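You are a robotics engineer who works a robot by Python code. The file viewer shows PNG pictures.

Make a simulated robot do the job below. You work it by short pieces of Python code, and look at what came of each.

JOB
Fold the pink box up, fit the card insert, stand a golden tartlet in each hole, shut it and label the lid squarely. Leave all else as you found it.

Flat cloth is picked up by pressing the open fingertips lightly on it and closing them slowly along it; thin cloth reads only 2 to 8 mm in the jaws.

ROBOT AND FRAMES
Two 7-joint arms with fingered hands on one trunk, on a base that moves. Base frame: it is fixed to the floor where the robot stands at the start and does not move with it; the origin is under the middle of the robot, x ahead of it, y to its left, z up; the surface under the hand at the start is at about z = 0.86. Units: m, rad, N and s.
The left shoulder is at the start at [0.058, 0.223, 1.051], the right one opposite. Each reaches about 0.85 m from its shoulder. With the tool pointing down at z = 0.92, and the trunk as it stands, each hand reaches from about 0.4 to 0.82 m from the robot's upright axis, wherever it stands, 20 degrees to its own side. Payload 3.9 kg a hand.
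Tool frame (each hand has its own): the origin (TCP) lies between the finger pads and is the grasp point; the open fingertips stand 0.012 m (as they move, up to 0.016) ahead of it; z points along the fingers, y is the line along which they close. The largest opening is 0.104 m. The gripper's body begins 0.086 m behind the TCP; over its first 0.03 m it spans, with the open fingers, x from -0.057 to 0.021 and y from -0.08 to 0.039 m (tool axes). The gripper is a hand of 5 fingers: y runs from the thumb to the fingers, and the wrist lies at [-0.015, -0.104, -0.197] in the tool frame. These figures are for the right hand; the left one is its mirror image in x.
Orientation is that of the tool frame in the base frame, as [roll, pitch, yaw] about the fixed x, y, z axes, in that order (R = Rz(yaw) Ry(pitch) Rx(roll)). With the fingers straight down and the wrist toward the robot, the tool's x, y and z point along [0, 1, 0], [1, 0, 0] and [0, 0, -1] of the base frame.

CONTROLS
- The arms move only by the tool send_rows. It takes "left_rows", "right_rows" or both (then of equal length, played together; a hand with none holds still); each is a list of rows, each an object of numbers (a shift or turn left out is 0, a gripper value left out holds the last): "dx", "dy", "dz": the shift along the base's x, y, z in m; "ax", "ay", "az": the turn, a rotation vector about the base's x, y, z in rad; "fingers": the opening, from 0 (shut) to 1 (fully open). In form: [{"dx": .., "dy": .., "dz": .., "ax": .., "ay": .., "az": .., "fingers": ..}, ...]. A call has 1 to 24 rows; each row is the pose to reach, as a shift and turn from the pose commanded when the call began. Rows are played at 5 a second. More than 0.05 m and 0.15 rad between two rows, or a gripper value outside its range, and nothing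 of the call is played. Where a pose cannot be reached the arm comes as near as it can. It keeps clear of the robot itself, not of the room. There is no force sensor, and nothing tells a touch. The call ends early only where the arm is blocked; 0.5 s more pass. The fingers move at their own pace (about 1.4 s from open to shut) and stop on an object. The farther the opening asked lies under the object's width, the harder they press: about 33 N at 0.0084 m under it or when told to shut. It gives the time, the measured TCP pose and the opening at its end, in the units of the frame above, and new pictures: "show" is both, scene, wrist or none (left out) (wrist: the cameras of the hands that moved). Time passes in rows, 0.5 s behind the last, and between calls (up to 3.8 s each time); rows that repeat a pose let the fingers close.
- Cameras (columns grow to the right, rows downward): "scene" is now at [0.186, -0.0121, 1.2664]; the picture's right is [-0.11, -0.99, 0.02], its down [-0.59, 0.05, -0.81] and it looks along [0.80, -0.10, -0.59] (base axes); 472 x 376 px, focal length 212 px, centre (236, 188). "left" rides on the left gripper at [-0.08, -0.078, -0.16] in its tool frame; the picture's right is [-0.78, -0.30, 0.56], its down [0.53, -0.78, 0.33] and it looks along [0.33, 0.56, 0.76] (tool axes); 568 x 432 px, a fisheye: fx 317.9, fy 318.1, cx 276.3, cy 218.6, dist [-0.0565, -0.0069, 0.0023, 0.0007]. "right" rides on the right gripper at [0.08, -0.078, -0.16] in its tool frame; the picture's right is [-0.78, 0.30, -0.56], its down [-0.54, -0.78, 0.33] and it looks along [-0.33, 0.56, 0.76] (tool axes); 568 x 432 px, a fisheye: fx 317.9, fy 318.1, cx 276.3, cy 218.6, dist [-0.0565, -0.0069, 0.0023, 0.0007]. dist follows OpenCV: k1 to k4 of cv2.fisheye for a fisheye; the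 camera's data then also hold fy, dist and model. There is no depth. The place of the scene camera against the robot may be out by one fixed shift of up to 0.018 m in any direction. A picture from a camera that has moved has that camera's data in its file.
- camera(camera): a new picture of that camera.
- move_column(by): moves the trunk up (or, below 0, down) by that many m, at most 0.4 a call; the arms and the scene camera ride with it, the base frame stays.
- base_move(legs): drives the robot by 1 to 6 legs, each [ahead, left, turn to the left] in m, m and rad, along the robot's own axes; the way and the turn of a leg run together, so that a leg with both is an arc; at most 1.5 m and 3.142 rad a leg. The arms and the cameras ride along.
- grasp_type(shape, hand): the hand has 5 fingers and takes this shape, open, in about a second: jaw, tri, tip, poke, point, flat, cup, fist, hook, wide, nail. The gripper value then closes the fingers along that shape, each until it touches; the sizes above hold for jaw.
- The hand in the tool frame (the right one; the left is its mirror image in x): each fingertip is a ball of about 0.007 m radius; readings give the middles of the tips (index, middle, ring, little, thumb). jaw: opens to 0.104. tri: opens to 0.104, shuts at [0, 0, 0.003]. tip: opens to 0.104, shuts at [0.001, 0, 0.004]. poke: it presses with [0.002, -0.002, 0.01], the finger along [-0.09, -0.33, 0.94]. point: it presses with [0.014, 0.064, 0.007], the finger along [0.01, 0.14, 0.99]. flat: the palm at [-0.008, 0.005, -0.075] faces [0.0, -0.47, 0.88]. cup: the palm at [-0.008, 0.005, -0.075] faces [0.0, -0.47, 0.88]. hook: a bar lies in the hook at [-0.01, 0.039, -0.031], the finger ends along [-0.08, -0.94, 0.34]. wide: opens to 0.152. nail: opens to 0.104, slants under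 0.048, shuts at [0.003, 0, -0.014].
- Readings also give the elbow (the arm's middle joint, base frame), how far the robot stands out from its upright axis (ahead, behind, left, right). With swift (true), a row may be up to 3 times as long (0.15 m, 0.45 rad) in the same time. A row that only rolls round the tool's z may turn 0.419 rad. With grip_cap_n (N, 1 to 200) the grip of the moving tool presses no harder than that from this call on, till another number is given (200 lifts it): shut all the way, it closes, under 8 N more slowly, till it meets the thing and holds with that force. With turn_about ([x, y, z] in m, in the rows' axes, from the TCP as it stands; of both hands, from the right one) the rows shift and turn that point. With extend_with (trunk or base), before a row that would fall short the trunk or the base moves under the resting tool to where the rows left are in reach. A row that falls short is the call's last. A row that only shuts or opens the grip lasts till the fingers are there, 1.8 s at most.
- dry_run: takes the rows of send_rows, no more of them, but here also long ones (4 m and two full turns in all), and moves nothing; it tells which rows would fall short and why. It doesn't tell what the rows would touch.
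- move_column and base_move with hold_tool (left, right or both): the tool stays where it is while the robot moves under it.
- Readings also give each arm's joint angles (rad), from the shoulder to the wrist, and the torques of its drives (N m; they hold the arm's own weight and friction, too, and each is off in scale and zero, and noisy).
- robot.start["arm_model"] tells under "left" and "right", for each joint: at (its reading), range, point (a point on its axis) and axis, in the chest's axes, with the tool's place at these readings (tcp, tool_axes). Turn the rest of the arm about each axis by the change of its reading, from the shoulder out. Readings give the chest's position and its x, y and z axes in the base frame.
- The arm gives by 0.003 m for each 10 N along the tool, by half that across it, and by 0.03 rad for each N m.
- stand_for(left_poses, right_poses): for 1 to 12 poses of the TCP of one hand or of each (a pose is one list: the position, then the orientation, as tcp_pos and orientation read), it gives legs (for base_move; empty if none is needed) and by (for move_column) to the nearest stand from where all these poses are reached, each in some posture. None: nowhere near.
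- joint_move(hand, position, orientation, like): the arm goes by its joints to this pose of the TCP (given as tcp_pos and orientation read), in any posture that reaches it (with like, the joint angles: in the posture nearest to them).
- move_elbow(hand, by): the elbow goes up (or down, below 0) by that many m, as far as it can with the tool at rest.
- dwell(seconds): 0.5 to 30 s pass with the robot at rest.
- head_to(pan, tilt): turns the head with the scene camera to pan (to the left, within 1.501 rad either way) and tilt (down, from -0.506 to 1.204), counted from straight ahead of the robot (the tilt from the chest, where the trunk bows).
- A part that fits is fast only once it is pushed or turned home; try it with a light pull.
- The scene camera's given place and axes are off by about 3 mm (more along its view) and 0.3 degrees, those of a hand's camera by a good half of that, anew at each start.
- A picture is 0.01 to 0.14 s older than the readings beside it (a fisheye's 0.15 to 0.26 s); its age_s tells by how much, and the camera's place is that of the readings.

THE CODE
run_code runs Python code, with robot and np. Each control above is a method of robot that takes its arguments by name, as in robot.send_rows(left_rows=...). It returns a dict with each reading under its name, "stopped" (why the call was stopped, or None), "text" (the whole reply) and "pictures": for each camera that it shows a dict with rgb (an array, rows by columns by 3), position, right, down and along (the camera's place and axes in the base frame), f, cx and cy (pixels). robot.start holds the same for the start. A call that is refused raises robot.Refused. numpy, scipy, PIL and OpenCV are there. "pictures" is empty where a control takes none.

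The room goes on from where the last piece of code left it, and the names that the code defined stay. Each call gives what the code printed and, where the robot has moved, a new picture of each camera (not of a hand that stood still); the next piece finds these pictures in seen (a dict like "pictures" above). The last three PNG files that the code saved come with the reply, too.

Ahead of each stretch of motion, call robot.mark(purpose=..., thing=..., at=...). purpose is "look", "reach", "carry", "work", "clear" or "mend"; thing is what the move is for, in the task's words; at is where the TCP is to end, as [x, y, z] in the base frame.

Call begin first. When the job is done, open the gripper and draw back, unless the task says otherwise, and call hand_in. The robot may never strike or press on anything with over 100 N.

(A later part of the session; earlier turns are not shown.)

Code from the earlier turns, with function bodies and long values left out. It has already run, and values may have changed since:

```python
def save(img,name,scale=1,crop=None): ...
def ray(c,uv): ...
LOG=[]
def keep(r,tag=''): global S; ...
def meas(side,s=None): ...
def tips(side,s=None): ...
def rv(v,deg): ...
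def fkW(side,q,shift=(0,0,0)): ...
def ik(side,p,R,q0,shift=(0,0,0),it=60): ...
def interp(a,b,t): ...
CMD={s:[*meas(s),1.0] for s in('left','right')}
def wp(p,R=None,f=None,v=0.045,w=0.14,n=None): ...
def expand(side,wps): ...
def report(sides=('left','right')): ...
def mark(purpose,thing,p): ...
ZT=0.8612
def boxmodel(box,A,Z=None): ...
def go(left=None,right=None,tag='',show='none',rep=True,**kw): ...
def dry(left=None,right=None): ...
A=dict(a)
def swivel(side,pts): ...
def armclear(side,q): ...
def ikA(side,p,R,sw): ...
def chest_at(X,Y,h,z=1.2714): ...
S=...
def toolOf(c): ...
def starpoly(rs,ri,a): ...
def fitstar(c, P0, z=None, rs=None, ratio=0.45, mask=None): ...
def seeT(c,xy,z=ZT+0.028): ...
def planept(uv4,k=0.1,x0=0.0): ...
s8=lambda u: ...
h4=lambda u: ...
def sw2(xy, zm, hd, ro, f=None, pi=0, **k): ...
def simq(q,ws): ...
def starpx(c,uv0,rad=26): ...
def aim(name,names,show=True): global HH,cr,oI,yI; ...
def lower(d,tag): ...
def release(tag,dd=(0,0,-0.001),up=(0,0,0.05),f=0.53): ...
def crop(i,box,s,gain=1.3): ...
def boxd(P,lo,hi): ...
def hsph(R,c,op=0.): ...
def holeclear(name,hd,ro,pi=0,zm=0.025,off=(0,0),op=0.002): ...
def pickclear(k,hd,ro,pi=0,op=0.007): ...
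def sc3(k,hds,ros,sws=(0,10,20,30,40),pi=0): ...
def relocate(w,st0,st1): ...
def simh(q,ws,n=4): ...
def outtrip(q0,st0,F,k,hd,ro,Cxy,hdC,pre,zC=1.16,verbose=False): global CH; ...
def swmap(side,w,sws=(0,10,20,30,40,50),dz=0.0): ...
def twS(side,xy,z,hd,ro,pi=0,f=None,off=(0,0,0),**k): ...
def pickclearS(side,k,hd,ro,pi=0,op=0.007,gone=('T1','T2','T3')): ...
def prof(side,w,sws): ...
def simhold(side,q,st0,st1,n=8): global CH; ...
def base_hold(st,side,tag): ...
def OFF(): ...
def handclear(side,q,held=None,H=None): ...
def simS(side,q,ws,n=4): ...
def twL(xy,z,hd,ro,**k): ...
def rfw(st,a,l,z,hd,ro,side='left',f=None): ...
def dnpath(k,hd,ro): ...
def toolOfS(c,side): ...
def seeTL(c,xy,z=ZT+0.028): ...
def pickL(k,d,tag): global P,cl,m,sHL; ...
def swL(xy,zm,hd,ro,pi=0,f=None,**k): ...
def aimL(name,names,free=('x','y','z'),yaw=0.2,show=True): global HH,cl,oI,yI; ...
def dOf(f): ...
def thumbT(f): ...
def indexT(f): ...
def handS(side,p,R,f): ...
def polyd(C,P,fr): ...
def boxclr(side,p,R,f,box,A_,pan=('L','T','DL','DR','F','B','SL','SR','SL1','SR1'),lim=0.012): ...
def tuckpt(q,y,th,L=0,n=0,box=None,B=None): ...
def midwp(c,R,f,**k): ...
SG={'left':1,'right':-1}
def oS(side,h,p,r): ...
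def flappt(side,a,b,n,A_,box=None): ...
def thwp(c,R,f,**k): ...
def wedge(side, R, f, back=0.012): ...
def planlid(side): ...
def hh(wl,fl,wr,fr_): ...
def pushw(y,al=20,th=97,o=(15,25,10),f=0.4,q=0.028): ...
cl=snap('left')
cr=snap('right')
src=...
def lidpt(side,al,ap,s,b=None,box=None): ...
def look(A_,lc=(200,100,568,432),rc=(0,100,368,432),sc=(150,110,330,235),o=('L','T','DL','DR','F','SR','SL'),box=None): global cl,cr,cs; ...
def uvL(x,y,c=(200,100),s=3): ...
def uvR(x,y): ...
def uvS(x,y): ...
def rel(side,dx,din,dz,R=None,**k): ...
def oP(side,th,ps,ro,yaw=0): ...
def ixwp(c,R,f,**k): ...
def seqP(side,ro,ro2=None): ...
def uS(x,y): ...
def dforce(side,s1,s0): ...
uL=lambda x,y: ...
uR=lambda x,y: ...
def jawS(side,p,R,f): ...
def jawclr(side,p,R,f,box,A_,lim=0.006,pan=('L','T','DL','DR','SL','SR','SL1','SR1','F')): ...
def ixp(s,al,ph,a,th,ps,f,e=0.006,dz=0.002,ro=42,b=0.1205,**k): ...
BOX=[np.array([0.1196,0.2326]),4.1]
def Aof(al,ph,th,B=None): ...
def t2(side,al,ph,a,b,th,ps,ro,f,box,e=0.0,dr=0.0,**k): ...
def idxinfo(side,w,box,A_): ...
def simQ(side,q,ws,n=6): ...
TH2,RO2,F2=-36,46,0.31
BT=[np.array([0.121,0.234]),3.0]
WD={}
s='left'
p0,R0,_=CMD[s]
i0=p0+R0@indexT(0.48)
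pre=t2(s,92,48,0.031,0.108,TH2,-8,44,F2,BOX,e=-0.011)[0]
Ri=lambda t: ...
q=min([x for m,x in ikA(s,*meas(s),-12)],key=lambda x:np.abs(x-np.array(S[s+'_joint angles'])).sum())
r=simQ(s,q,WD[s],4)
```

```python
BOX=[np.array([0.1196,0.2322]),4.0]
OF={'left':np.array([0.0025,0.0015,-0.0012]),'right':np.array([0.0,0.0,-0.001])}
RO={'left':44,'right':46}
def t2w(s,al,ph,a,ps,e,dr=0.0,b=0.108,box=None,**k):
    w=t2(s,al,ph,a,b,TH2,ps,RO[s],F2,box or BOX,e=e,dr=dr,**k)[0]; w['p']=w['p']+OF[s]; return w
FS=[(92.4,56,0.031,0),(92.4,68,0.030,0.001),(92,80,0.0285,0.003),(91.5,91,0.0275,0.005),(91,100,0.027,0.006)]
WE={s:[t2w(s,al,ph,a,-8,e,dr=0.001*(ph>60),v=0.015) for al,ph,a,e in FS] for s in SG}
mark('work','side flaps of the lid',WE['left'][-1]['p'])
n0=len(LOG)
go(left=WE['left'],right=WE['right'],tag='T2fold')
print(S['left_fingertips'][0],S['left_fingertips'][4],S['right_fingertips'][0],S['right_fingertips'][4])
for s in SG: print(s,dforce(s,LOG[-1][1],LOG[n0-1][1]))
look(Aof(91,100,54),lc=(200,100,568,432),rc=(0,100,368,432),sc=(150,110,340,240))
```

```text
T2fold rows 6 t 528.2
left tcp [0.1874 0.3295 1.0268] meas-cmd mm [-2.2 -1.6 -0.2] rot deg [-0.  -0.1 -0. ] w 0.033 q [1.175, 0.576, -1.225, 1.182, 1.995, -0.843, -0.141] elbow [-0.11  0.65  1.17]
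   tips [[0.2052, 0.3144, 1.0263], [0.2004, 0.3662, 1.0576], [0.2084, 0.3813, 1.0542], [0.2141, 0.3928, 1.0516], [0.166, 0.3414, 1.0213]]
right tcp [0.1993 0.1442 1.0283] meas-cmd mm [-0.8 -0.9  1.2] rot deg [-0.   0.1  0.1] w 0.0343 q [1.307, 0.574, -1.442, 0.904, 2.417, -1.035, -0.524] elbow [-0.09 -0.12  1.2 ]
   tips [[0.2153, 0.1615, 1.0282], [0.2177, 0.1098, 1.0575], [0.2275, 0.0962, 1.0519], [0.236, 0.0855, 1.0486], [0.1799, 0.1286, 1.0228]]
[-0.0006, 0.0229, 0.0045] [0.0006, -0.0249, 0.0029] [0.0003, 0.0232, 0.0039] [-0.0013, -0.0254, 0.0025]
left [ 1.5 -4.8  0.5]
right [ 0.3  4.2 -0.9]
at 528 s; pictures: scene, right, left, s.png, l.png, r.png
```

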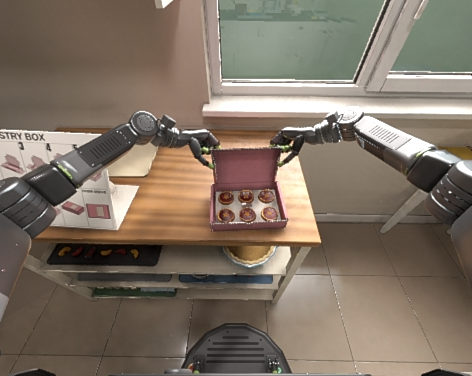

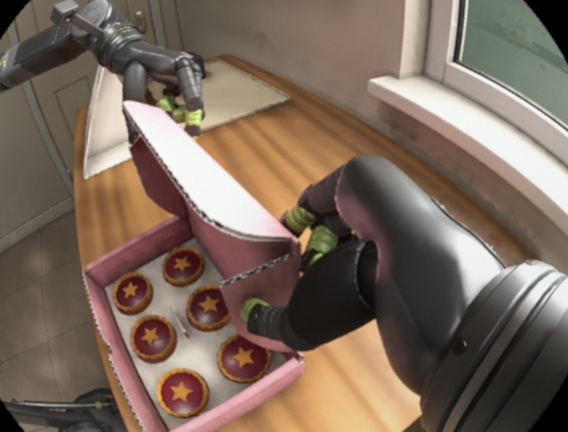

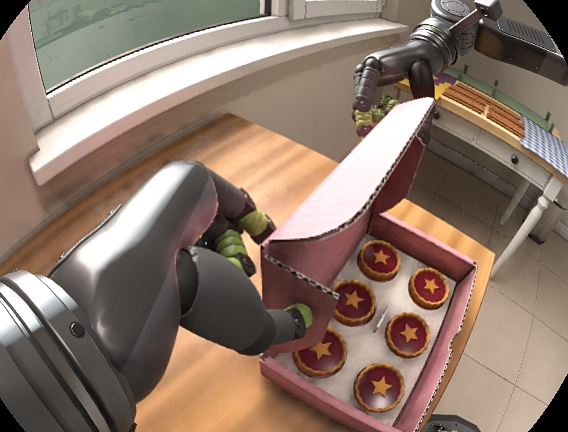

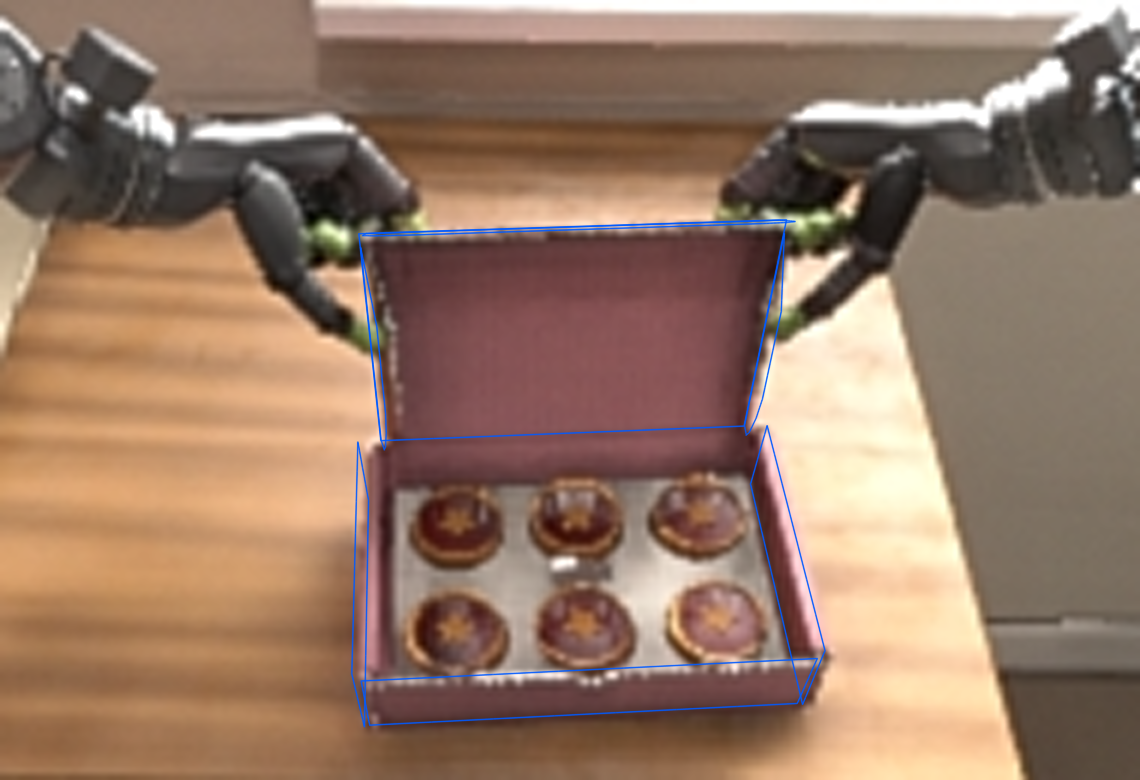

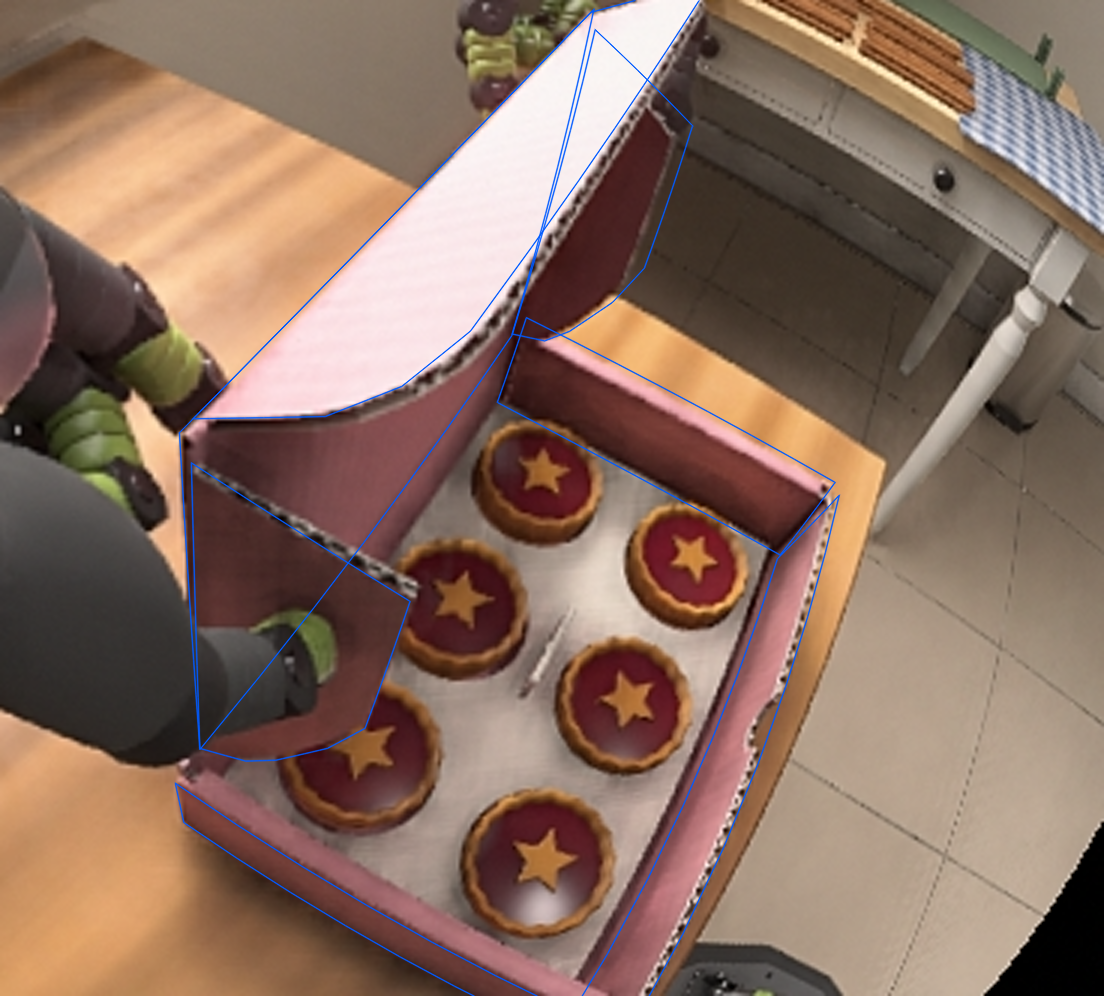

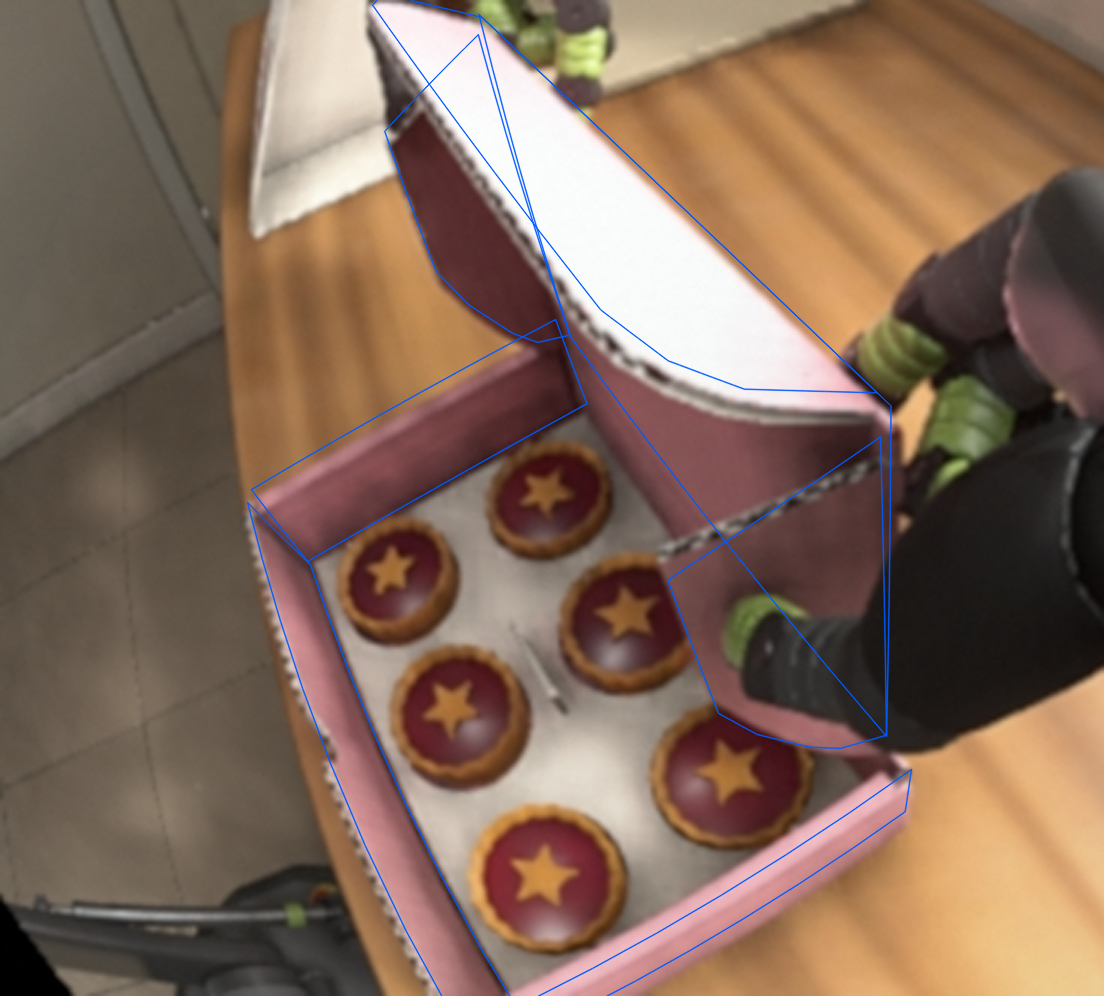

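```python
BOX=[np.array([0.1196,0.2315]),4.1]
ALS=[85,77,68,59,50,41,32,24]
WF={s:[t2w(s,al,100,0.027,-8-34*(91-al)/67,0.006-0.002*min(1,(91-al)/20),dr=0.002,v=0.03) for al in ALS] for s in SG}
for s in SG: print(s,simQ(s,S[s+'_joint angles'],WF[s],2)[1],boxclr(s,WF[s][-1]['p'],WF[s][-1]['R'],F2,BOX,Aof(24,104,54)))
if dry(left=WF['left'],right=WF['right']):
    mark('work','lid of the pink box',WF['left'][-1]['p'])
    go(left=WF['left'],right=WF['right'],tag='swing')
    print(S['left_fingertips'][0],S['left_fingertips'][4],S['right_fingertips'][0],S['right_fingertips'][4])
    look(Aof(24,104,54),lc=(200,100,568,432),rc=(0,100,368,432),sc=(150,130,340,260))
```

```text
left {'m': 0.8, 'q6': 0.14, 'card': 0.08, 'dq': 0.07, 'sw': [-15, -14, -13, -12, -10, -10, -9, -10]} {'idx-L': -1.9, 'curl-L': 8.0, 'th-DL': -2.6, 'curl-DL': 9.4, 'th-SL': 10.9, 'th-SL1': 7.5}
right {'m': 0.42, 'q6': 0.49, 'card': 0.54, 'dq': 0.07, 'sw': [-4, -4, -4, -4, -5, -5, -7, -9]} {'idx-L': -2.7, 'curl-L': 6.8, 'th-DR': -3.7, 'curl-DR': 8.2, 'th-SR': 11.2, 'th-SR1': 8.4}
left every row is in reach
right every row is in reach
swing rows 8 t 530.4
left tcp [0.0969 0.3238 0.9486] meas-cmd mm [-4.3 -2.4  1.1] rot deg [-0.2 -0.3 -0.1] w 0.0362 q [0.834, 0.834, -1.307, 1.733, 1.553, -0.122, -0.281] elbow [-0.21  0.71  1.12]
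   tips [[0.1135, 0.3077, 0.9579], [0.0897, 0.3578, 0.9831], [0.0983, 0.3743, 0.9849], [0.1043, 0.3859, 0.9863], [0.0808, 0.336, 0.9323]]
right tcp [0.1099 0.1357 0.9498] meas-cmd mm [-2.4 -0.5  2.1] rot deg [ 0.2 -0.1 -0.3] w 0.0332 q [0.789, 0.904, -1.166, 1.552, 2.463, -0.469, -1.208] elbow [-0.2  -0.21  1.13]
   tips [[0.123, 0.152, 0.9591], [0.109, 0.0998, 0.9828], [0.1204, 0.0863, 0.983], [0.1294, 0.0756, 0.9846], [0.0956, 0.1208, 0.9337]]
[-0.0002, 0.0244, 0.005] [-0.0003, -0.0258, 0.0029] [-0.0001, 0.0226, 0.0037] [-0.0001, -0.0261, 0.0024]
at 530 s; pictures: scene, right, left, s.png, l.png, r.png
```

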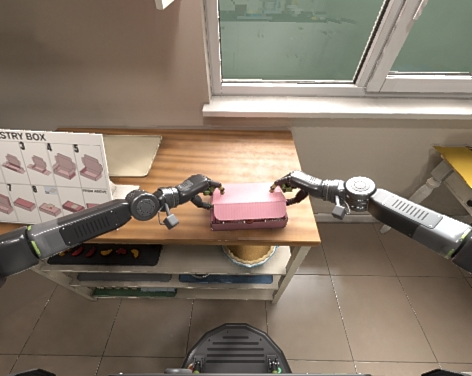

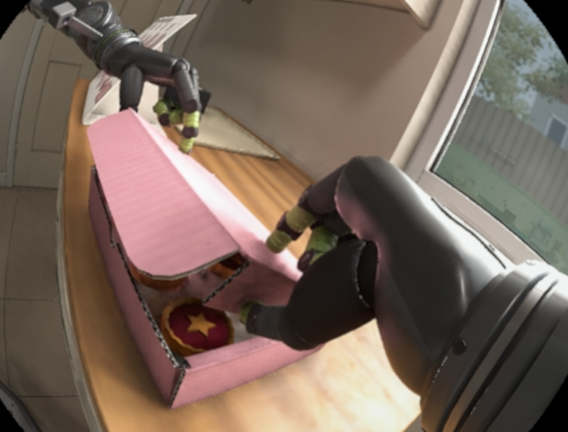

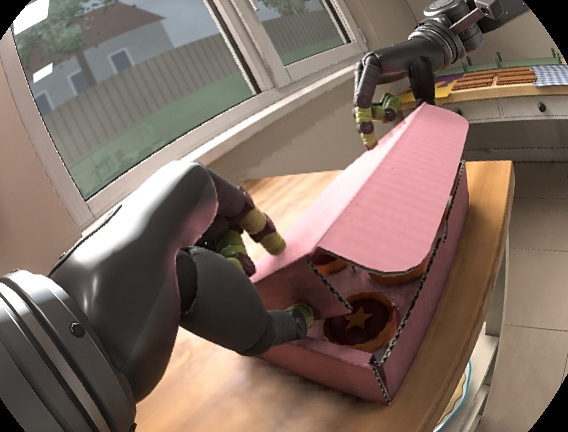

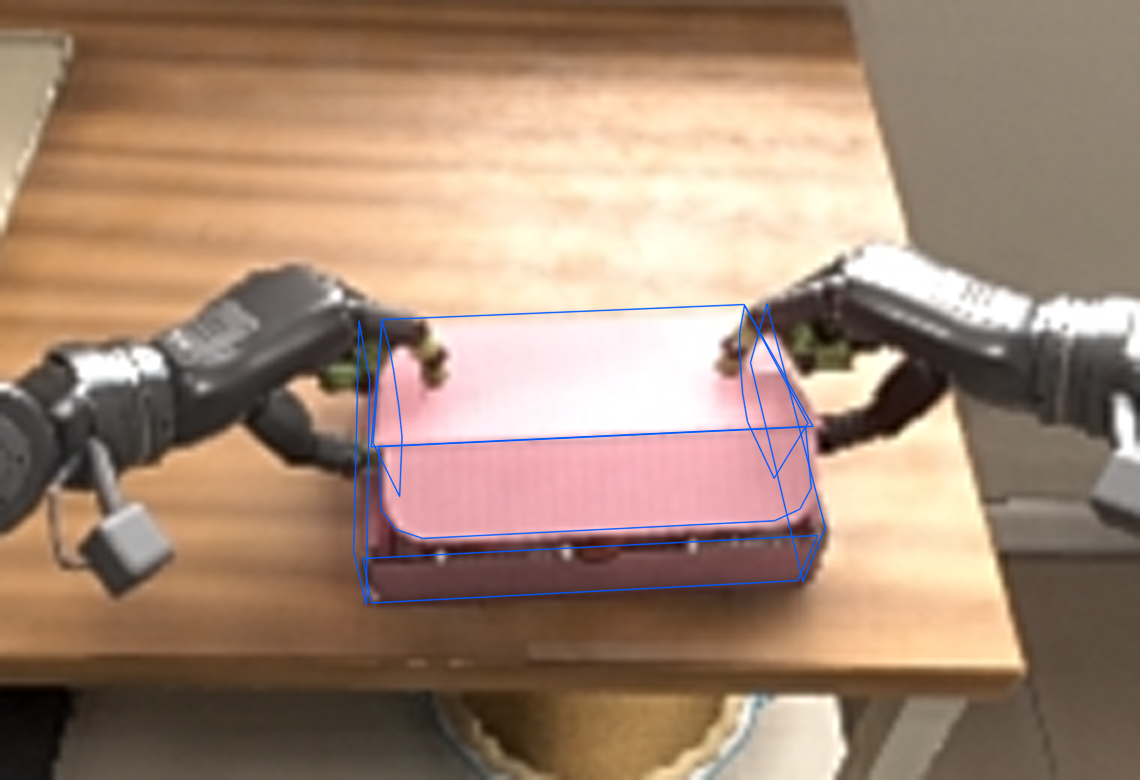

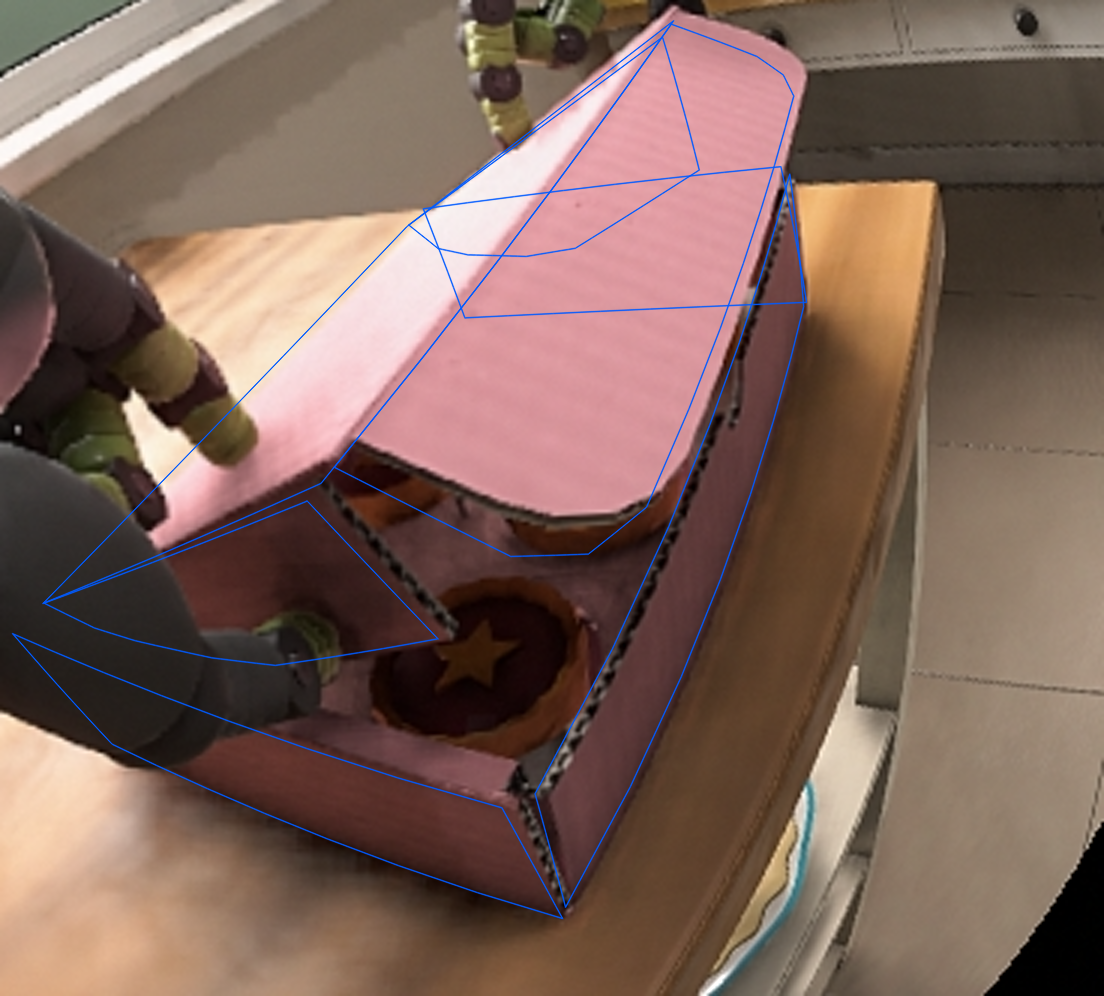

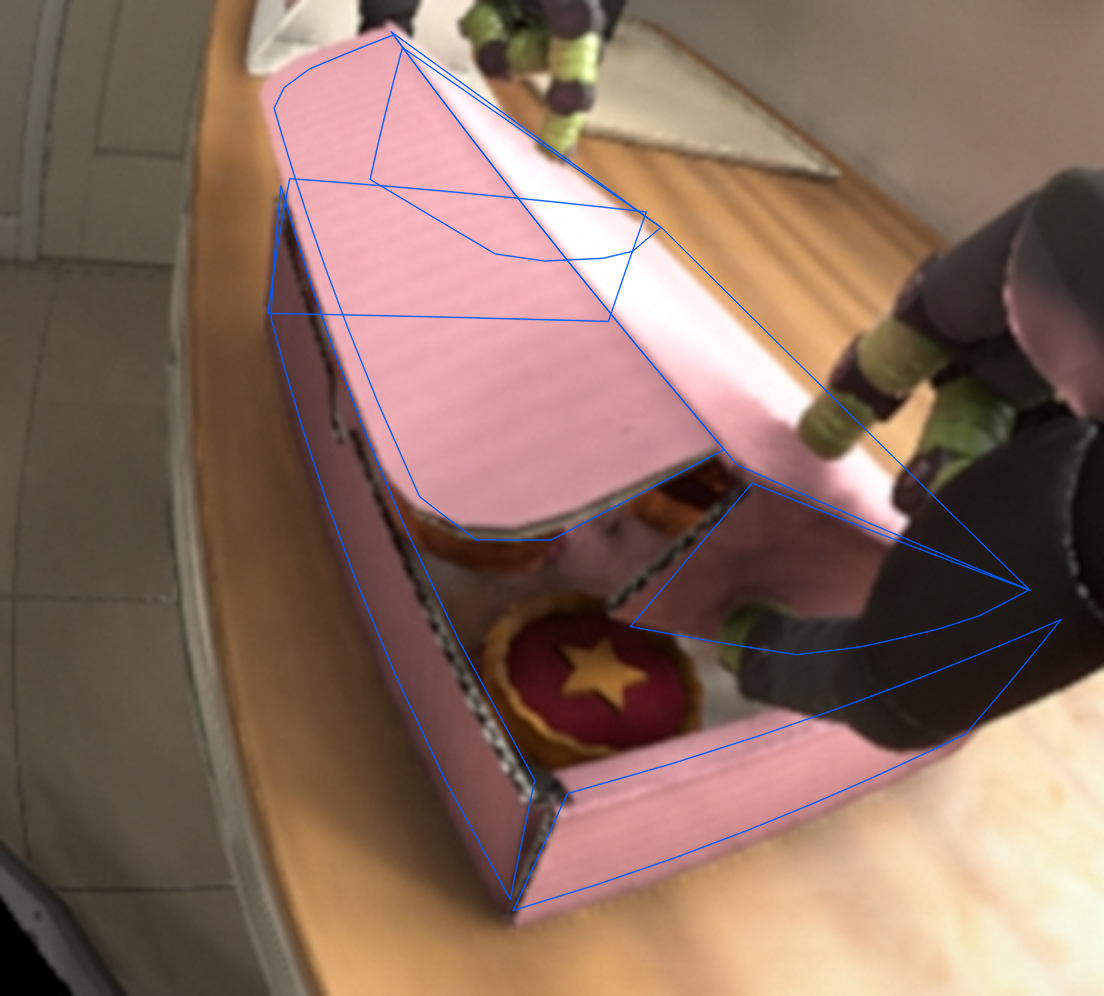

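```python
o=['x']
save(cl,'l.png',6,(280,210,420,415)); save(cr,'r.png',6,(130,210,290,415))
```

```text
at 530 s; pictures: l.png, r.png
```

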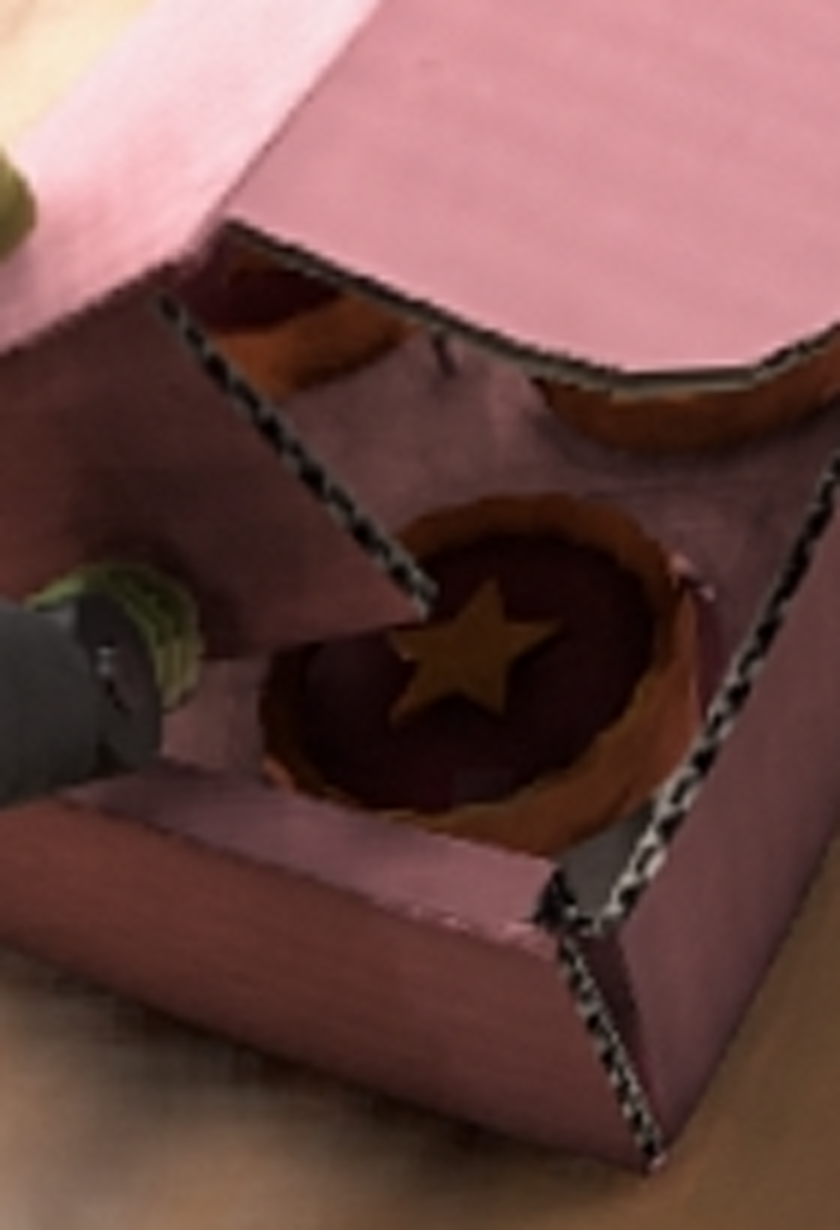

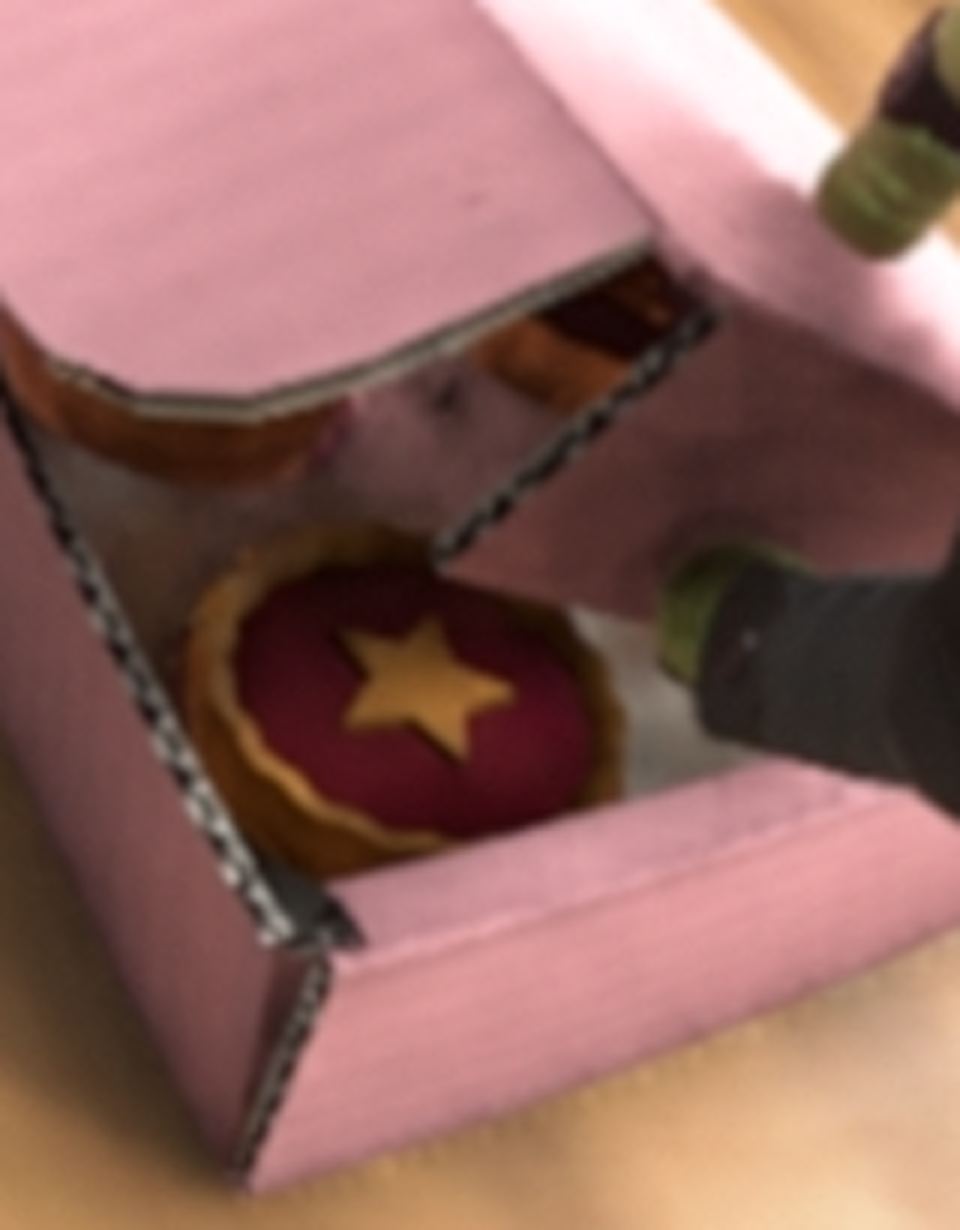

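```python
def toBox(p,box=None):
    box=box or BOX; R=rv([0,0,1],box[1]); return (np.array(p)-np.r_[box[0],ZT])@R
def fromBox(p,box=None):
    box=box or BOX; R=rv([0,0,1],box[1]); return np.array(p)@R.T+np.r_[box[0],ZT]
def hitY(c,uv,y,box=None):
    box=box or BOX; R=rv([0,0,1],box[1]); o=toBox(c['position'],box); d=np.ravel(ray(c,np.array(uv,float)))[-3:]@R; return o+d*(y-o[1])/d[1]
def hitZ(c,uv,z,box=None):
    box=box or BOX; R=rv([0,0,1],box[1]); o=toBox(c['position'],box); d=np.ravel(ray(c,np.array(uv,float)))[-3:]@R; return o+d*(z-o[2])/d[2]
a=lambda x,y:uvL(x,y,(280,210),6); b=lambda x,y:uvL(x,y,(130,210),6)
print('L bottom',hitZ(cl,a(655,1170),0).round(4),'R bottom',hitZ(cr,b(245,1190),0).round(4))
for dy in(0,-0.002):
  print(dy)
  for nm,c,uv,y in(('Lcrease',cl,a(228,228),0.1035),('Lq30',cl,a(612,380),0.1035),('LFtop',cl,a(600,925),0.117),('LSWtop',cl,a(560,942),0.1205),('Lbot',cl,a(655,1170),0.1205),('Rcrease',cr,b(652,242),-0.1035),('Rq30',cr,b(250,412),-0.1035),('RFtop',cr,b(275,935),-0.117),('RSWtop',cr,b(335,962),-0.1205),('Rbot',cr,b(245,1190),-0.1205)):
    print('  ',nm,hitY(c,uv,y+dy).round(4))
for s in SG: print(s,toBox(tips(s)[0]).round(4),toBox(tips(s)[4]).round(4))
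```

```text
L bottom [-0.0793  0.1184  0.    ] R bottom [-0.0807 -0.1228  0.    ]
0
   Lcrease [-0.0639  0.1035  0.1202]
   Lq30 [-0.0921  0.1035  0.1083]
   LFtop [-0.0841  0.117   0.0552]
   LSWtop [-0.0825  0.1205  0.0572]
   Lbot [-0.0817  0.1205  0.0062]
   Rcrease [-0.0592 -0.1035  0.1152]
   Rq30 [-0.0905 -0.1035  0.1018]
   RFtop [-0.0831 -0.117   0.0483]
   RSWtop [-0.0783 -0.1205  0.0468]
   Rbot [-0.0782 -0.1205 -0.0067]
-0.002
   Lcrease [-0.0617  0.1015  0.1185]
   Lq30 [-0.0906  0.1015  0.1062]
   LFtop [-0.0821  0.115   0.0511]
   LSWtop [-0.0803  0.1185  0.053 ]
   Lbot [-0.0795  0.1185  0.0004]
   Rcrease [-0.0613 -0.1055  0.117 ]
   Rq30 [-0.0919 -0.1055  0.1039]
   RFtop [-0.0849 -0.119   0.0522]
   RSWtop [-0.0804 -0.1225  0.051 ]
   Rbot [-0.0803 -0.1225 -0.001 ]
left [-0.0007  0.0764  0.0967] [-0.0312  0.107   0.0711]
right [-0.0023 -0.0796  0.0979] [-0.0318 -0.1087  0.0725]
at 530 s; pictures: none, as the robot has not moved
```

```python
src=src.replace("poly['L']=[(0,-0.1082),(0.152,-0.1082),(0.152,0.1082),(0,0.1082)]","poly['L']=[(0,-0.1082),(0.1545,-0.1082),(0.1545,0.1082),(0,0.1082)]").replace("child(fr['L'],(0.152,0)","child(fr['L'],(0.1545,0)")
exec(src)
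BOX=[np.array([0.1192,0.2297]),4.2]; A['B']=88
def tuckw(al,T,q,y,o,f,n=-0.0075,e=0.0,box=None,**k):
    box=box or BOX; P,fr=boxmodel(box,Aof(al,88,T)); F=fr['T']
    return thwp(F[0]+q*F[1]+n*F[3]+y*F[2]-e*fr['L'][1],oP('left',*o,box[1]),f,**k)
fL=0.46
print('pusher')
for th in(-15,-25):
  for ro in(15,28):
    ws=[tuckw(24,47,0.033,0,(th,0,ro),fL,n=-0.012),tuckw(23,100,0.029,0,(th,-11,ro),fL),tuckw(13,100,0.029,0,(th,-21,ro),fL)]
    print(th,ro,simQ('left',S['left_joint angles'],ws)[1],[(idxinfo('left',w,BOX,A_),boxclr('left',w['p'],w['R'],fL,BOX,A_,lim=0.008)) for w,A_ in zip(ws,(Aof(24,88,47),Aof(23,88,100),Aof(13,88,100)))])
wL=tuckw(23,100,0.029,0,(-20,-11,22),fL)
print('anchor')
for fing in('th','idx'):
  for th in(-10,-25,-40):
    for ps in((5,15,25) if fing=='th' else (25,35,45)):
      for ro in(15,30):
        R=oP('right',th,ps,ro,BOX[1]); c=fromBox([0.0895,0,0.043])
        w=wp(c-R@(thumbT(F2) if fing=='th' else indexT(F2)),R,F2)
        q,r=simQ('right',S['right_joint angles'],[w],10)
        if r['m']>0.3: print(fing,th,ps,ro,r,round(q[3],2),hh(wL,fL,w,F2),boxclr('right',w['p'],R,F2,BOX,Aof(24,88,60),pan=('L','B'),lim=0.008))
```

```text
pusher
-15 15 {'m': 0.53, 'q6': 0.42, 'card': 0.175, 'dq': 0.66, 'sw': [-49, -48, -49]} [([0.13, -0.016, 0.008], {'idx-L': 0.1, 'th-T': 2.1}), ([0.106, -0.016, 0.003], {'idx-L': -4.6, 'curl-L': 7.4, 'th-T': -1.8}), ([0.106, -0.016, 0.003], {'idx-L': -4.6, 'curl-L': 7.4, 'th-T': -1.8, 'th-F': -2.4})]
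-15 28 {'m': 0.6, 'q6': 0.36, 'card': 0.168, 'dq': 0.58, 'sw': [-48, -47, -50]} [([0.131, -0.017, 0.008], {'idx-L': 0.1, 'th-T': 2.2}), ([0.107, -0.017, 0.003], {'idx-L': -4.6, 'curl-L': 4.6, 'th-T': -1.7}), ([0.107, -0.017, 0.003], {'idx-L': -4.6, 'curl-L': 4.6, 'th-T': -1.7, 'th-F': -2.4})]
-25 15 {'m': 0.61, 'q6': 0.39, 'card': 0.171, 'dq': 0.6, 'sw': [-42, -41, -42]} [([0.134, -0.027, 0.006], {'idx-L': -1.4, 'th-T': 2.2}), ([0.11, -0.027, 0.001], {'idx-L': -6.7, 'curl-L': 7.7, 'th-T': -1.8}), ([0.11, -0.027, 0.001], {'idx-L': -6.7, 'curl-L': 7.7, 'th-T': -1.8, 'th-F': -2.5})]
-25 28 {'m': 0.65, 'q6': 0.33, 'card': 0.165, 'dq': 0.52, 'sw': [-38, -38, -41]} [([0.134, -0.027, 0.006], {'idx-L': -1.4, 'th-T': 2.3}), ([0.11, -0.027, 0.001], {'idx-L': -6.7, 'curl-L': 5.5, 'th-T': -1.7}), ([0.11, -0.027, 0.001], {'idx-L': -6.7, 'curl-L': 5.5, 'th-T': -1.7, 'th-F': -2.5})]
anchor
th -10 5 30 {'m': 0.37, 'q6': 0.19, 'card': 0.4, 'dq': 0.16, 'sw': [30]} 0.89 0.062 {'th-L': -6.8, 'th-B': -6.8}
th -10 15 15 {'m': 0.31, 'q6': 0.15, 'card': 0.35, 'dq': 0.23, 'sw': [34]} 0.67 0.074 {'th-L': -4.7, 'th-B': -4.7}
th -10 15 30 {'m': 0.41, 'q6': 0.29, 'card': 0.398, 'dq': 0.23, 'sw': [24]} 0.61 0.078 {'th-L': -4.7, 'th-B': -4.7}
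th -25 5 15 {'m': 0.47, 'q6': 0.26, 'card': 0.368, 'dq': 0.17, 'sw': [27]} 0.79 0.044 {'th-L': -6.1, 'th-B': -6.1}
th -25 5 30 {'m': 0.45, 'q6': 0.4, 'card': 0.412, 'dq': 0.24, 'sw': [8]} 0.53 0.073 {'th-L': -5.0, 'th-B': -5.0}
th -40 5 15 {'m': 0.45, 'q6': 0.42, 'card': 0.385, 'dq': 0.27, 'sw': [9]} 0.48 0.046 {'th-L': -4.6, 'th-B': -4.6}
idx -10 25 15 {'m': 0.32, 'q6': 0.21, 'card': 0.358, 'dq': 0.26, 'sw': [35]} 0.8 0.046 {'idx-L': 6.7, 'th-L': -3.9, 'idx-B': 2.0}
idx -10 25 30 {'m': 0.41, 'q6': 0.31, 'card': 0.407, 'dq': 0.22, 'sw': [27]} 0.8 0.046 {'idx-L': 6.7, 'th-L': -5.0, 'idx-B': 2.0}
idx -25 25 15 {'m': 0.48, 'q6': 0.39, 'card': 0.385, 'dq': 0.28, 'sw': [20]} 0.52 0.052 {'idx-L': 6.7, 'th-L': -4.0, 'idx-B': 2.1}
at 530 s; pictures: none, as the robot has not moved
```

```python
print('pusher')
for f in(0.31,0.42):
 for th in(-25,-36):
  for ps,ro in((-25,20),(-25,32),(-35,20),(-35,32),(-42,30)):
    ws=[tuckw(24,47,0.033,0.07,(th,ps+8,ro),f,n=-0.012),tuckw(24,47,0.033,0,(th,ps+8,ro),f,n=-0.0075),tuckw(23,100,0.029,0,(th,ps,ro),f),tuckw(13,100,0.029,0,(th,ps-7,ro),f)]
    r=simQ('left',S['left_joint angles'],ws)[1]
    print(f,th,ps,ro,r['m'],r['q6'],r['dq'],r['sw'],[(idxinfo('left',w,BOX,A_),{k:v for k,v in boxclr('left',w['p'],w['R'],f,BOX,A_,lim=0.007).items() if k[:3]!='th-'}) for w,A_ in zip(ws[2:],(Aof(23,88,100),Aof(13,88,100)))])
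wL=tuckw(23,100,0.029,0,(-30,-30,28),0.36)
print('anchor')
def anch(th,ps,ro,z=0.043,y=0,f=None,gap=0.0,al=24):
    f=f or F2; R=oP('right',th,ps,ro,BOX[1]); x=0.13
    for _ in range(12):
        w=wp(fromBox([x,y,z])-R@thumbT(f),R,f); c=boxclr('right',w['p'],R,f,BOX,Aof(al,88,60),pan=('L','B'),lim=0.2)
        x-=min(c['th-L'],c['th-B'])/1000+0.002
    return wp(fromBox([x+gap,y,z])-R@thumbT(f),R,f),x
for th in(-15,-28,-40):
    for ps in(-15,-5,5):
      for ro in(22,35):
        w,x=anch(th,ps,ro); x2=anch(th,ps,ro,z=0.046)[1]
        q,r=simQ('right',S['right_joint angles'],[w],10)
        print(th,ps,ro,'x',round(x,4),'slope',round(np.degrees(np.arctan((x-x2)/0.003))),r['m'],r['q6'],r['dq'],r['sw'],round(q[3],2),hh(wL,0.36,w,F2))
```

```text
pusher
0.31 -25 -25 20 0.38 0.33 0.57 [-43, -50, -50, -52] [([0.128, -0.02, 0.001], {'idx-L': -6.9, 'curl-L': 4.5, 'curl-T': 4.5}), ([0.126, -0.02, -0.001], {'idx-L': -7.6, 'curl-L': 4.2, 'curl-T': 4.2})]
0.31 -25 -25 32 0.44 0.27 0.47 [-36, -45, -46, -49] [([0.128, -0.02, 0.001], {'idx-L': -6.9, 'curl-L': 2.9, 'curl-T': 3.1}), ([0.127, -0.02, -0.001], {'idx-L': -7.6, 'curl-L': 2.6, 'curl-T': 3.4})]
0.31 -25 -35 20 0.32 0.32 0.6 [-51, -59, -60, -64] [([0.134, -0.02, 0.005], {'idx-L': -2.4}), ([0.132, -0.02, 0.004], {'idx-L': -3.6, 'curl-L': 6.2, 'curl-T': 6.2})]
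0.31 -25 -35 32 0.38 0.26 0.49 [-43, -53, -54, -58] [([0.134, -0.02, 0.005], {'idx-L': -2.4, 'curl-L': 4.1, 'curl-T': 4.1}), ([0.132, -0.02, 0.004], {'idx-L': -3.6, 'curl-L': 3.5, 'curl-T': 3.5})]
0.31 -25 -42 30 0.35 0.26 0.52 [-50, -61, -62, -67] [([0.138, -0.02, 0.008], {'idx-L': 0.1, 'curl-L': 7.0, 'curl-T': 7.0}), ([0.136, -0.02, 0.007], {'idx-L': -0.9, 'curl-L': 5.9, 'curl-T': 5.9})]
0.31 -36 -25 20 0.43 0.3 0.51 [-34, -40, -40, -43] [([0.131, -0.028, -0.003], {'idx-L': -5.7, 'curl-L': 4.9, 'curl-T': 4.9}), ([0.13, -0.028, -0.004], {'idx-L': -4.4, 'curl-L': 4.6, 'curl-T': 4.6})]
0.31 -36 -25 32 0.52 0.24 0.4 [-26, -33, -34, -37] [([0.131, -0.028, -0.003], {'idx-L': -5.7, 'curl-L': 4.1, 'curl-T': 4.5}), ([0.13, -0.028, -0.004], {'idx-L': -4.4, 'curl-L': 3.7, 'curl-T': 4.8})]
0.31 -36 -35 20 0.36 0.3 0.54 [-40, -48, -49, -52] [([0.136, -0.028, 0.001], {'idx-L': -6.3}), ([0.135, -0.028, 0.0], {'idx-L': -7.4, 'curl-L': 6.4, 'curl-T': 6.4})]
0.31 -36 -35 32 0.44 0.24 0.43 [-32, -40, -41, -45] [([0.136, -0.028, 0.001], {'idx-L': -6.3, 'curl-L': 5.1, 'curl-T': 5.1}), ([0.135, -0.028, 0.0], {'idx-L': -7.4, 'curl-L': 4.6, 'curl-T': 4.6})]
0.31 -36 -42 30 0.38 0.25 0.47 [-38, -48, -49, -53] [([0.14, -0.028, 0.004], {'idx-L': -4.0, 'idx-T': 6.4}), ([0.139, -0.028, 0.003], {'idx-L': -4.9, 'curl-L': 6.5, 'curl-T': 6.5})]
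0.42 -25 -25 20 0.4 0.33 0.57 [-43, -50, -50, -52] [([0.121, -0.025, 0.009], {'idx-L': 0.9}), ([0.119, -0.025, 0.007], {'idx-L': -1.0})]
0.42 -25 -25 32 0.46 0.27 0.47 [-37, -45, -45, -48] [([0.121, -0.025, 0.009], {'idx-L': 0.9, 'curl-L': 6.8}), ([0.119, -0.025, 0.007], {'idx-L': -1.0, 'curl-L': 6.3})]
0.42 -25 -35 20 0.34 0.32 0.6 [-51, -59, -59, -63] [([0.128, -0.025, 0.014], {'idx-L': 6.5}), ([0.126, -0.025, 0.013], {'idx-L': 4.9})]
0.42 -25 -35 32 0.4 0.26 0.49 [-43, -53, -54, -58] [([0.128, -0.025, 0.014], {'idx-L': 6.5}), ([0.126, -0.025, 0.013], {'idx-L': 4.9})]
0.42 -25 -42 30 0.36 0.26 0.52 [-50, -60, -61, -66] [([0.134, -0.025, 0.017], {}), ([0.131, -0.025, 0.016], {})]
0.42 -36 -25 20 0.45 0.3 0.51 [-34, -40, -40, -43] [([0.125, -0.034, 0.004], {'idx-L': -3.3}), ([0.123, -0.034, 0.003], {'idx-L': -5.0})]
0.42 -36 -25 32 0.53 0.24 0.4 [-26, -33, -34, -37] [([0.125, -0.035, 0.004], {'idx-L': -3.3}), ([0.123, -0.035, 0.003], {'idx-L': -5.0})]
0.42 -36 -35 20 0.37 0.3 0.54 [-40, -48, -48, -52] [([0.131, -0.034, 0.009], {'idx-L': 1.7}), ([0.129, -0.034, 0.008], {'idx-L': 0.3})]
0.42 -36 -35 32 0.45 0.24 0.43 [-32, -40, -41, -45] [([0.131, -0.035, 0.009], {'idx-L': 1.6}), ([0.129, -0.035, 0.008], {'idx-L': 0.3})]
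0.42 -36 -42 30 0.4 0.25 0.47 [-38, -47, -48, -53] [([0.136, -0.035, 0.012], {'idx-L': 4.4}), ([0.134, -0.035, 0.011], {'idx-L': 3.3})]
anchor
-15 -15 22 x 0.1006 slope 43 0.14 0.02 0.16 [45] 1.15 0.025
-15 -15 35 x 0.1005 slope 49 0.4 0.17 0.09 [10] 1.01 0.045
-15 -5 22 x 0.0961 slope 8 0.25 0.04 0.35 [38] 1.03 0.046
-15 -5 35 x 0.0953 slope 2 0.42 0.27 0.12 [14] 0.9 0.071
-15 5 22 x 0.0941 slope 13 0.37 0.19 0.17 [33] 0.83 0.072
-15 5 35 x 0.0935 slope 6 0.42 0.34 0.18 [14] 0.7 0.096
-28 -15 22 x 0.0976 slope 20 0.45 0.14 0.11 [24] 1.03 0.029
-28 -15 35 x 0.0966 slope 27 0.43 0.39 0.12 [-1] 0.82 0.055
-28 -5 22 x 0.0947 slope 6 0.46 0.29 0.13 [18] 0.86 0.054
-28 -5 35 x 0.0934 slope 2 0.44 0.43 0.19 [1] 0.61 0.082
-28 5 22 x 0.0927 slope 11 0.46 0.37 0.23 [13] 0.58 0.079
-28 5 35 x 0.0916 slope 4 -0.02 0.45 0.5 [-1] 0.07 0.104
-40 -15 22 x 0.0951 slope 2 0.46 0.36 0.12 [7] 0.9 0.032
-40 -15 35 x 0.0933 slope 2 0.44 0.47 0.2 [-6] 0.56 0.065
-40 -5 22 x 0.0933 slope 8 0.46 0.42 0.19 [5] 0.64 0.063
-40 -5 35 x 0.0915 slope 2 -0.1 0.47 0.48 [-7] 0.03 0.092
-40 5 22 x 0.0913 slope 11 -0.06 0.45 0.5 [0] 0.07 0.087
-40 5 35 x 0.0897 slope 4 -0.34 0.48 0.49 [-6] 0.03 0.11
at 530 s; pictures: none, as the robot has not moved
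```

```python
fL=0.45
OF={'left':np.array([0.0035,0.002,-0.001]),'right':np.array([0.001,0.0,-0.001])}
def thB(s,c,o,f,**k): return thwp(fromBox(c)+OF[s],oP(s,*o,BOX[1]),f,**k)
print([toBox(CMD[s][0]+CMD[s][1]@thumbT(F2)-OF[s]).round(4) for s in SG])
A24=Aof(24.3,87,47)
WG={'left':[thB('left',[-0.032,0.116,0.072],(-36,-42,44),F2,n=1),thB('left',[-0.036,0.127,0.078],(-36,-41,43),F2,n=1),thB('left',[-0.06,0.133,0.104],(-36,-37,41),0.37,n=1),thB('left',[-0.088,0.118,0.126],(-36,-32,38),fL,n=1),
            thB('left',[-0.097,0.06,0.126],(-36,-25,35),fL,v=0.035),thB('left',[-0.097,0.012,0.123],(-36,-21,34),fL,v=0.03),thB('left',[-0.0945,0.0,0.112],(-36,-21,34),fL,n=1)],
    'right':[thB('right',[-0.032,-0.116,0.072],(-36,-42,46),F2,n=1),thB('right',[-0.032,-0.121,0.072],(-36,-42,46),F2,n=1)]}
for s in SG:
    for x in expand(s,WG[s]): print(s,toBox(x[0]-OF[s]).round(3),boxclr(s,x[0]-OF[s],x[1],x[2],BOX,A24,lim=0.008))
print(simQ('left',S['left_joint angles'],WG['left'],3)[1], hh(WG['left'][-1],fL,WG['right'][-1],F2))
dry(left=WG['left'])
```

```text
[array([-0.0284,  0.1083,  0.0719]), array([-0.0288, -0.105 ,  0.0721])]
left [-0.018  0.104  0.087] {'idx-L': -4.0, 'th-DL': -3.4, 'th-SL1': 6.7}
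left [-0.022  0.115  0.093] {'idx-L': -0.4, 'idx-DL': 4.6, 'th-DL': 7.8}
left [-0.043  0.119  0.12 ] {}
left [-0.067  0.101  0.142] {}
left [-0.07   0.072  0.141] {}
left [-0.074  0.043  0.139] {}
left [-0.074  0.019  0.137] {}
left [-0.073 -0.005  0.135] {}
left [-0.071 -0.017  0.124] {'idx-L': 7.4, 'th-T': -2.4}
right [-0.018 -0.104  0.087] {'idx-L': -4.0, 'th-DR': -3.4, 'th-SR1': 6.7}
right [-0.018 -0.109  0.087] {'idx-L': -4.0, 'idx-DR': 7.8, 'th-DR': 1.6, 'th-SR': 7.0, 'th-SR1': 6.9}
{'m': 0.48, 'q6': 0.13, 'card': 0.129, 'dq': 0.27, 'sw': [-10, -8, -9, -16, -26, -31, -32]} 0.061
left every row is in reach
at 530 s; pictures: scene
```

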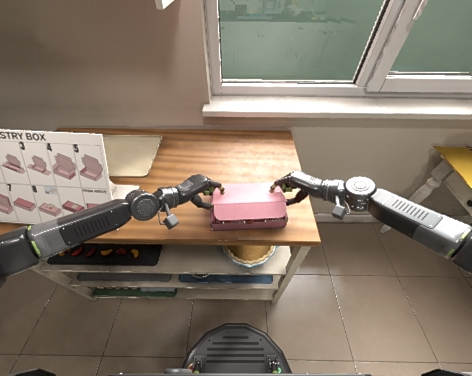

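```python
for s in SG:
    WG[s][0]['p']=WG[s][0]['p']+[0.003,0,0]
WG['right'][1]['p']=WG['right'][1]['p']+[0.003,0,0]
mark('reach','tuck flap of the pink box lid',WG['left'][-1]['p'])
go(left=WG['left'],right=WG['right'],tag='toTuckFace')
for s in SG: print(s,toBox(tips(s)[0]).round(4),toBox(tips(s)[4]).round(4))
look(Aof(23.5,87,52),lc=(200,100,568,432),rc=(0,100,368,432),sc=(150,130,340,260))
```

```text
toTuckFace rows 9 t 533.5
left tcp [0.0495 0.2092 0.983 ] meas-cmd mm [-3.9 -0.3 -1. ] rot deg [-0.2 -0.1 -0.1] w 0.0473 q [0.723, 0.489, -1.031, 1.911, 0.695, -0.838, 0.642] elbow [-0.17  0.62  1.06]
   tips [[0.0745, 0.1914, 0.9883], [0.0505, 0.2383, 1.0206], [0.0582, 0.2558, 1.0203], [0.0632, 0.268, 1.024], [0.0239, 0.2246, 0.9722]]
right tcp [0.1114 0.1197 0.9477] meas-cmd mm [-1.8 -0.3  0.1] rot deg [0.4 0.  0.1] w 0.0316 q [0.77, 0.916, -1.129, 1.518, 2.482, -0.531, -1.237] elbow [-0.21 -0.21  1.13]
   tips [[0.1246, 0.1363, 0.9567], [0.1109, 0.0837, 0.9806], [0.1224, 0.0703, 0.9808], [0.1315, 0.0596, 0.9822], [0.098, 0.1055, 0.9322]]
left [-0.0474 -0.035   0.1271] [-0.0954  0.0019  0.111 ]
right [-0.0015 -0.0936  0.0955] [-0.0302 -0.1223  0.071 ]
at 534 s; pictures: scene, right, left, s.png, l.png, r.png
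```

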